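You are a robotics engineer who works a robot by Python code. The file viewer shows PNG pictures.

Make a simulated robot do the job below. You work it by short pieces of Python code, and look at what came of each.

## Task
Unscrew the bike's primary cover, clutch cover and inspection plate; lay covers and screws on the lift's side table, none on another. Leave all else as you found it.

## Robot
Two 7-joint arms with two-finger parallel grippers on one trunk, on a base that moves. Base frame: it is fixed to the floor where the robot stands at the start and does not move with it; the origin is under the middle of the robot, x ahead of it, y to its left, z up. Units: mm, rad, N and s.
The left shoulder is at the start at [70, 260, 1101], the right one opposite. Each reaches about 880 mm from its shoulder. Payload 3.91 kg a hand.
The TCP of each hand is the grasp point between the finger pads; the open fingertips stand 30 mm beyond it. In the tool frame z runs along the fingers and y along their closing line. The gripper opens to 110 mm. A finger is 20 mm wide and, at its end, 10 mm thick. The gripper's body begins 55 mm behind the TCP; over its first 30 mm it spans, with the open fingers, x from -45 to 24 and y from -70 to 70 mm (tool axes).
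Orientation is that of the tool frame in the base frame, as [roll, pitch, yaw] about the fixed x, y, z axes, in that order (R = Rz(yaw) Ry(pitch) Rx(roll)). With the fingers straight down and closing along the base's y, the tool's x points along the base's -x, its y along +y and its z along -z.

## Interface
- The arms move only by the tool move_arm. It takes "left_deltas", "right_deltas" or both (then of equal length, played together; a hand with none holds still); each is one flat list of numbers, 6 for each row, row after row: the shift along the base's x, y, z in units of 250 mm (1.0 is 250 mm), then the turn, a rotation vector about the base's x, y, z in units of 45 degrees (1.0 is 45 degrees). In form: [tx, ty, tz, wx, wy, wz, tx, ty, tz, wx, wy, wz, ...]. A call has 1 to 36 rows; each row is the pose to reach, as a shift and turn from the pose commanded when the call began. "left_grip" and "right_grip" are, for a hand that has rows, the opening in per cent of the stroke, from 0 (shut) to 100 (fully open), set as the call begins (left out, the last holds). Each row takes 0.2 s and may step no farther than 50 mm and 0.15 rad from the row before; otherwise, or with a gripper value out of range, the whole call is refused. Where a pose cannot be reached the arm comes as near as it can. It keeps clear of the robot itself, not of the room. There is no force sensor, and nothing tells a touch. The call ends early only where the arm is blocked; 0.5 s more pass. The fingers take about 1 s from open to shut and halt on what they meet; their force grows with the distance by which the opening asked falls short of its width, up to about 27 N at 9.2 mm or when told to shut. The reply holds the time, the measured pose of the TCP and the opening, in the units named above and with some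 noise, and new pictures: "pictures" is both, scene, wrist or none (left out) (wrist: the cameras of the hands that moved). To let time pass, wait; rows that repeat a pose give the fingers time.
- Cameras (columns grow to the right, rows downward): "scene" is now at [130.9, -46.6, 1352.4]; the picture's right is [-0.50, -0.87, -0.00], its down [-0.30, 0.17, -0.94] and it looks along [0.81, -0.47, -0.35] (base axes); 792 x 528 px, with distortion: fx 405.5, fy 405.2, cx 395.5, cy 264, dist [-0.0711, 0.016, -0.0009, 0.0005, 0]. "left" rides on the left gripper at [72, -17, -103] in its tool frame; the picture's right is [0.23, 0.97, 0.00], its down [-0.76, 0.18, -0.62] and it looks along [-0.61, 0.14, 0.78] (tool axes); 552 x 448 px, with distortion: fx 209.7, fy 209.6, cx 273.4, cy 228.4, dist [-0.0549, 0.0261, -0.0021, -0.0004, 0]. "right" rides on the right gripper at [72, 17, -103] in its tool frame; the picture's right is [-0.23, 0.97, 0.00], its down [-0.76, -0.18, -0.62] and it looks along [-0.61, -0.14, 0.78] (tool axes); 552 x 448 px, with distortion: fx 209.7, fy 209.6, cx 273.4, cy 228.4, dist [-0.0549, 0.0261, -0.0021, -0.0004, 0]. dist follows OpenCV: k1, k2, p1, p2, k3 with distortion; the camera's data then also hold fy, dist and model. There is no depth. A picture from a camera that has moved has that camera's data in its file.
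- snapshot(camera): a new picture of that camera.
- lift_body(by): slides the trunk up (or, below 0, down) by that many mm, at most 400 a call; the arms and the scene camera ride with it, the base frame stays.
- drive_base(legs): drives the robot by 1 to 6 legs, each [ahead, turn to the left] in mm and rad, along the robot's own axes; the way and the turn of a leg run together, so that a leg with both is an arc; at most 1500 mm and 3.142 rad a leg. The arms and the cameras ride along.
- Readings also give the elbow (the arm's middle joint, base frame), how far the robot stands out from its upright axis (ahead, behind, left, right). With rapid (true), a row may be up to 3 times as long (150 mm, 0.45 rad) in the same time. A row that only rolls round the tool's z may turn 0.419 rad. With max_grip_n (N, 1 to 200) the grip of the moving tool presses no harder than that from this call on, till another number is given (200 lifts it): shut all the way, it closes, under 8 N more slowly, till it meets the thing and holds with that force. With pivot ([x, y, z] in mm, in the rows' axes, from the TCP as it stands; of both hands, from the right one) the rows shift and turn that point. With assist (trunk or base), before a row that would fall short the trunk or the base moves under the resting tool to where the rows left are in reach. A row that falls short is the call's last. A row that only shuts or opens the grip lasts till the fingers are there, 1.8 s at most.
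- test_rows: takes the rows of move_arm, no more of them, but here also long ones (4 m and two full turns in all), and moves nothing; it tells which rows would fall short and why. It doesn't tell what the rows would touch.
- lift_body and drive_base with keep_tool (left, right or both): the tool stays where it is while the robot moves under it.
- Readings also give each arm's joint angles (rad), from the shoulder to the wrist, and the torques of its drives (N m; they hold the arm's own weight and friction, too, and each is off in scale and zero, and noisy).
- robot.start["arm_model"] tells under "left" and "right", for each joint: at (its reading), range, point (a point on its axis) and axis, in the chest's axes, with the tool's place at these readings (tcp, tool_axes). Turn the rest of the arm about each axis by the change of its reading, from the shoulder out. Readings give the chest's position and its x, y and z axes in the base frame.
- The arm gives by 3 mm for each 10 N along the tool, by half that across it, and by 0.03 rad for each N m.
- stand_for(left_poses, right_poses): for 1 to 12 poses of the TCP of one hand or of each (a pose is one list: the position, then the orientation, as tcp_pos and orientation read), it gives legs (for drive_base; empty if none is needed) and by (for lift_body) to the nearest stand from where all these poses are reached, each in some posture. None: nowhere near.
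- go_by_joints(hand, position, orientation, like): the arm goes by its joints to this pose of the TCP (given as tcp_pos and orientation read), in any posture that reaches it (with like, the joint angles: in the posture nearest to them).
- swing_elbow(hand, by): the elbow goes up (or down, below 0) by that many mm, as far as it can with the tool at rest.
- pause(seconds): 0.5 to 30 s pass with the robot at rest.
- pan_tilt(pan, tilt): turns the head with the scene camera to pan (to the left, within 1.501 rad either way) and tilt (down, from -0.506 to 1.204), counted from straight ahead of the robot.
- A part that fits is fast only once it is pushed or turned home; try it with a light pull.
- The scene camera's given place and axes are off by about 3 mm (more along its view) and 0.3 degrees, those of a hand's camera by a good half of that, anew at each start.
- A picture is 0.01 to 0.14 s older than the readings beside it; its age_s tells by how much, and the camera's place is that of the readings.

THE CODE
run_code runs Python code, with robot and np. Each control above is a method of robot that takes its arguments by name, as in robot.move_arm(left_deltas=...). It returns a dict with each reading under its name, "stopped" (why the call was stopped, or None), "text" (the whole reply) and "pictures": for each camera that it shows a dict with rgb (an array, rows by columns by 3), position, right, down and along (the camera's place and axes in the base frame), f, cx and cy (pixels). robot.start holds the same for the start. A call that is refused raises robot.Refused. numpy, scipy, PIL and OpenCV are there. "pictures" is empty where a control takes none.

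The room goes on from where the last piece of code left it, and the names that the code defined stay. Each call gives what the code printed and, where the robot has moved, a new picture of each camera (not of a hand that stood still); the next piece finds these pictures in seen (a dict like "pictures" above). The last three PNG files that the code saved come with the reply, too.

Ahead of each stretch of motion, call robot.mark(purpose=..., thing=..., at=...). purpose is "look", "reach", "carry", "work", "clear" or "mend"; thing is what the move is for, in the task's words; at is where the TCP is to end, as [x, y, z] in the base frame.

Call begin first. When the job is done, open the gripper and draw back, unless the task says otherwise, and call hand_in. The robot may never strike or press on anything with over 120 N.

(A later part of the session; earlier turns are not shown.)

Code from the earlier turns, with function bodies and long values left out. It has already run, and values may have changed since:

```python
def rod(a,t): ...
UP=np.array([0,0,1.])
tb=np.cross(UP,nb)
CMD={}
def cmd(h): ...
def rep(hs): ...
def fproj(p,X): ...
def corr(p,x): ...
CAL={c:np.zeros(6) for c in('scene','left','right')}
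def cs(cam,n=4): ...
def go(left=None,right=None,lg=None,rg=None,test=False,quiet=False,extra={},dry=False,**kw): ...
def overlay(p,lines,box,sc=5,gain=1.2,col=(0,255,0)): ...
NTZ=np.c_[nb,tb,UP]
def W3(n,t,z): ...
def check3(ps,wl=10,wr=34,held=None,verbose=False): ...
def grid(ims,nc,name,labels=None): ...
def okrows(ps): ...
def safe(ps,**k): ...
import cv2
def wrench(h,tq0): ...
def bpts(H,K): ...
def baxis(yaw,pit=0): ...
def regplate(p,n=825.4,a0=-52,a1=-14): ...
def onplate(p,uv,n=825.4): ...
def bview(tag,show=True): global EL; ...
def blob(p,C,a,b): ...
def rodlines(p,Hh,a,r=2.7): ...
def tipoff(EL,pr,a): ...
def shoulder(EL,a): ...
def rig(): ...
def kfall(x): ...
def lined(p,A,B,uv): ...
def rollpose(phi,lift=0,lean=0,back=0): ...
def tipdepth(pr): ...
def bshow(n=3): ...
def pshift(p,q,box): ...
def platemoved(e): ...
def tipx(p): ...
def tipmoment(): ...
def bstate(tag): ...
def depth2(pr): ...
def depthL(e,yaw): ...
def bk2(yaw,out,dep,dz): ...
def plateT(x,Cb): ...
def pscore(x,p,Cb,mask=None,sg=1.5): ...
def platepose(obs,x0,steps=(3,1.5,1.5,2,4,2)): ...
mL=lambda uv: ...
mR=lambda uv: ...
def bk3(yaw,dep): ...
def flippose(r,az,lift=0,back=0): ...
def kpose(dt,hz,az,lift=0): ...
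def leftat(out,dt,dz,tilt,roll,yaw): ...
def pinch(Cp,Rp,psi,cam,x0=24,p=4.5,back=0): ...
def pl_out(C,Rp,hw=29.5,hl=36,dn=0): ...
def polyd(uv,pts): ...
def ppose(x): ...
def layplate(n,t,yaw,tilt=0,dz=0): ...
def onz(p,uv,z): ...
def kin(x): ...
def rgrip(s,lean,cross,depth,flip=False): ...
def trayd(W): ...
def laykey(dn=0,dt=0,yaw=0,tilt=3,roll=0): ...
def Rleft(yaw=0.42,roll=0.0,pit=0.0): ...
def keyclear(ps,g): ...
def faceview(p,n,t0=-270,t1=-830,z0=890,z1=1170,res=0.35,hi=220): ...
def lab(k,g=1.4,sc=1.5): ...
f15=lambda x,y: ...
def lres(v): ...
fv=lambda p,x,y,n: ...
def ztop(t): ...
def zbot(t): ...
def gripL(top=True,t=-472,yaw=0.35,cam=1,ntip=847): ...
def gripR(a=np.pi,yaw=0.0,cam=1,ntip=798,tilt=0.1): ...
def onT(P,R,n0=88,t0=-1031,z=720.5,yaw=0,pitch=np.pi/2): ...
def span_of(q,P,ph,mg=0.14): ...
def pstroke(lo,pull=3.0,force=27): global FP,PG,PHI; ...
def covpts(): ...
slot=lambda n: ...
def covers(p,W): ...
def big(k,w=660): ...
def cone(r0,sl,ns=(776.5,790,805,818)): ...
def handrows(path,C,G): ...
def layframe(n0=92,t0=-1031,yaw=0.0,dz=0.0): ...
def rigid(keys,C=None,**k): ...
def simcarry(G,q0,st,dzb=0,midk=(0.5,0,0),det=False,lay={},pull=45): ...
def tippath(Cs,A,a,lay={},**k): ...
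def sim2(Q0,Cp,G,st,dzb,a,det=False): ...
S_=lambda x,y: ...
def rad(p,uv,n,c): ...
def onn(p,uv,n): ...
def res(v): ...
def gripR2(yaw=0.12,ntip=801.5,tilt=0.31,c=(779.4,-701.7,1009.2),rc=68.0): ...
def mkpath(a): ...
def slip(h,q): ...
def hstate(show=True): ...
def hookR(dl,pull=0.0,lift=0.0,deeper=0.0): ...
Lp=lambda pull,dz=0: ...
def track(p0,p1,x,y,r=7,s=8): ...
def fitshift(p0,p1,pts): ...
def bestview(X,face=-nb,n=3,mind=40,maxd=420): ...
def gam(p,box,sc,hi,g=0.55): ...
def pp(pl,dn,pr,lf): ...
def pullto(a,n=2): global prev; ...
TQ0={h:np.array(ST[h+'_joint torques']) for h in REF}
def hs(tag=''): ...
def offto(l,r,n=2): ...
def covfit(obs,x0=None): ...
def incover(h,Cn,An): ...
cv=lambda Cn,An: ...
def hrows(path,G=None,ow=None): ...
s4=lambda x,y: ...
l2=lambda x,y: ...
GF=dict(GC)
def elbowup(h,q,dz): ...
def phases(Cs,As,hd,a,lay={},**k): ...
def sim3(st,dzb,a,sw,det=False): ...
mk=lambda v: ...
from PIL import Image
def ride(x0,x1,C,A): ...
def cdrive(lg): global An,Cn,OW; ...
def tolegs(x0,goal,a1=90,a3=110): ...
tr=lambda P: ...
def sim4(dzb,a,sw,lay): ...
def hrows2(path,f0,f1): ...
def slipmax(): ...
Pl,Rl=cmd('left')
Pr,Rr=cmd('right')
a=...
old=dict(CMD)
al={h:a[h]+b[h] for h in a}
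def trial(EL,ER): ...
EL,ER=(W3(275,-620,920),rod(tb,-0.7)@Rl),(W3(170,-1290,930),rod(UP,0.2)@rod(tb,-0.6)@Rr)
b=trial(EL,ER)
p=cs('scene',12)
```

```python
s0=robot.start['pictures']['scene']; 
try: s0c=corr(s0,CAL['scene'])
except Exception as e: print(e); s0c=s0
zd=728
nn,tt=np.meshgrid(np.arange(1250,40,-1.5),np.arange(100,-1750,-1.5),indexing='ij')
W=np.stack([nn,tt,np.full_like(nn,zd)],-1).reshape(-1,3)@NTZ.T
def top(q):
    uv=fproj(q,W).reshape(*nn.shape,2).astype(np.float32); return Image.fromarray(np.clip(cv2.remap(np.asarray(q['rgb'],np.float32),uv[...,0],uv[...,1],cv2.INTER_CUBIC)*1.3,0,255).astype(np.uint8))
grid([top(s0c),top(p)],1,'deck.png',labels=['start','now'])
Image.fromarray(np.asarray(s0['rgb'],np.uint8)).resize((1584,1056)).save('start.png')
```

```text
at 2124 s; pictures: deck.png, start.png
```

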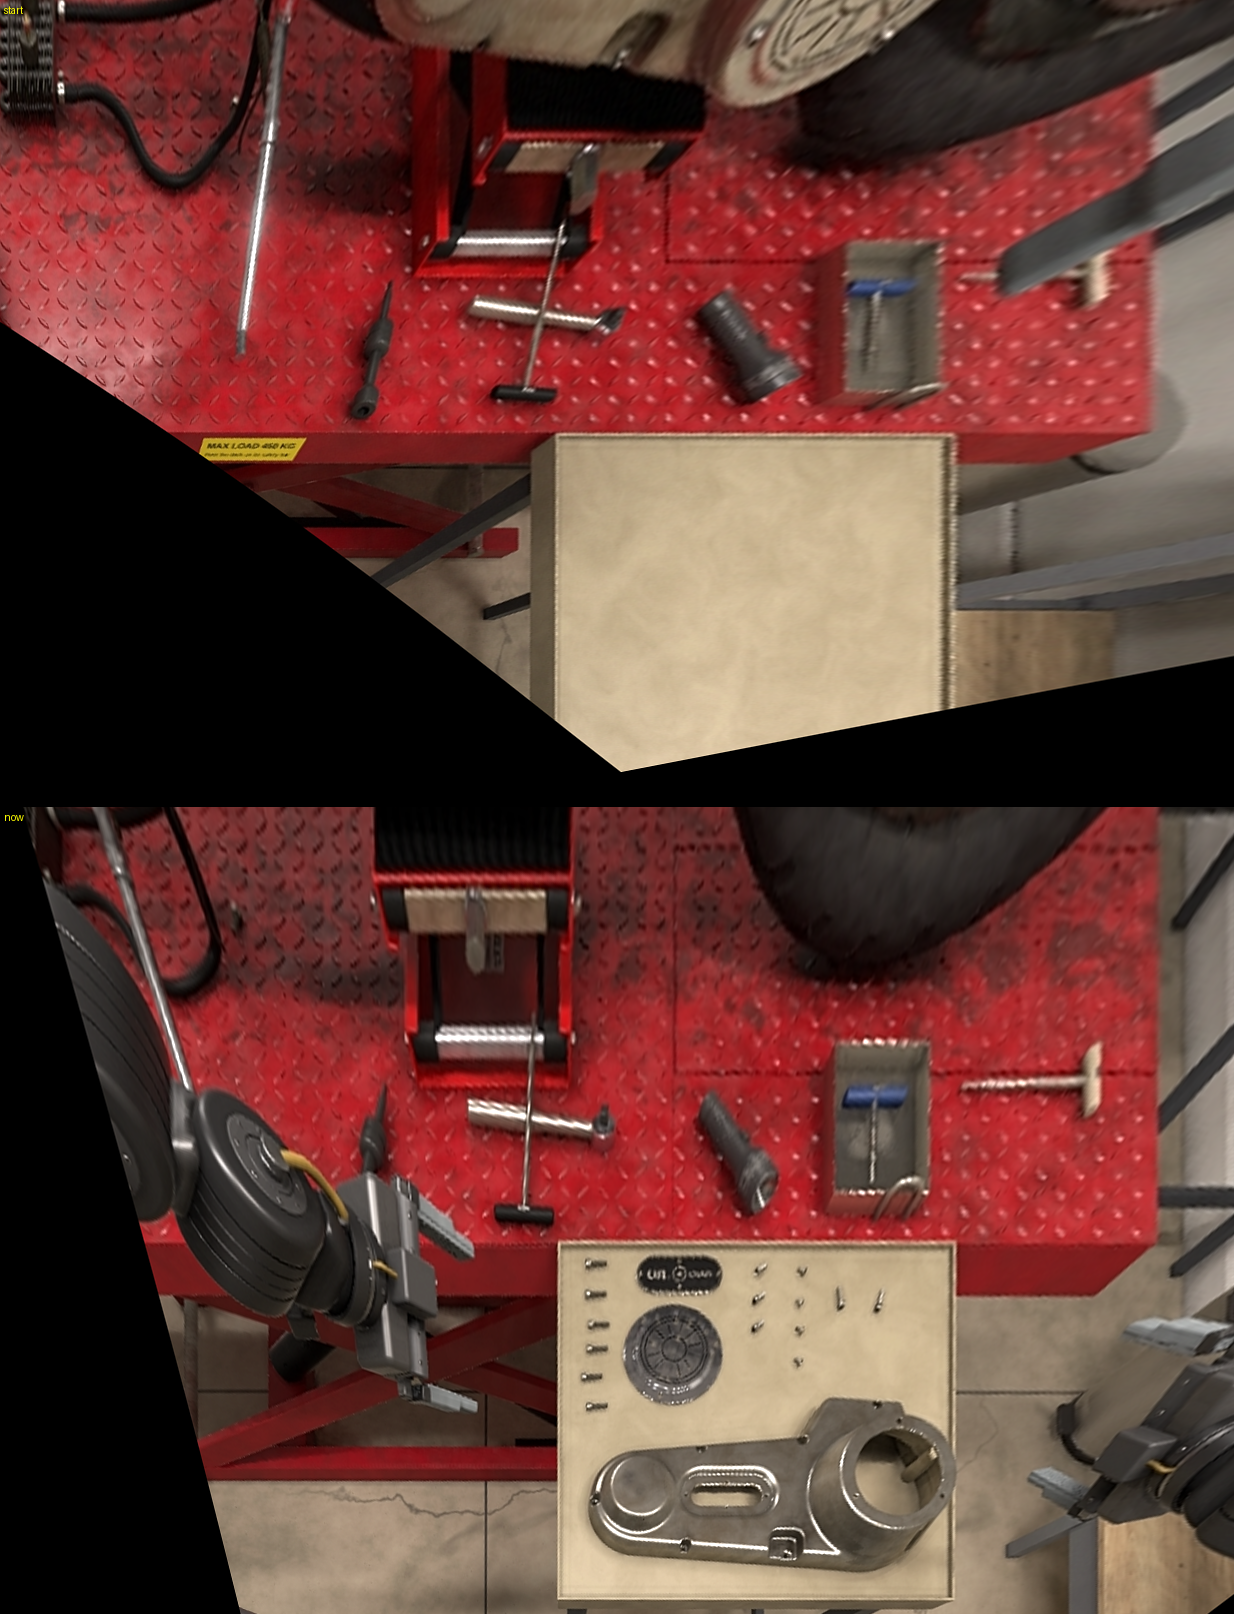

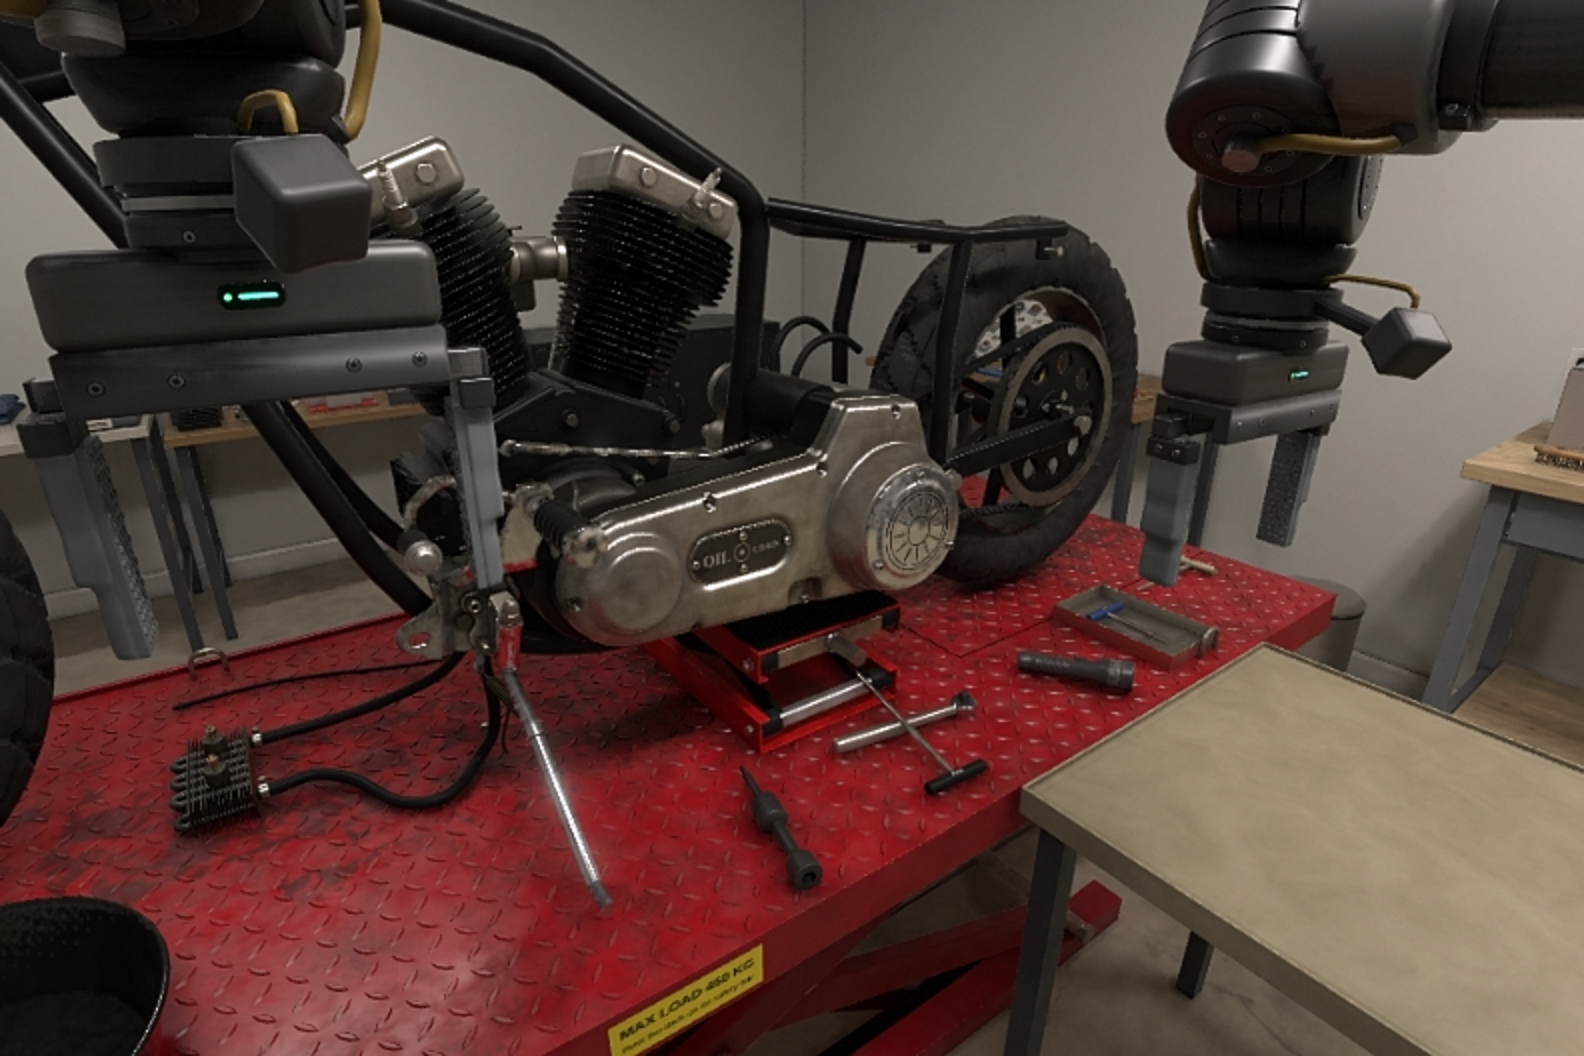

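Request:
hand_in()

```text
Handed in.
```

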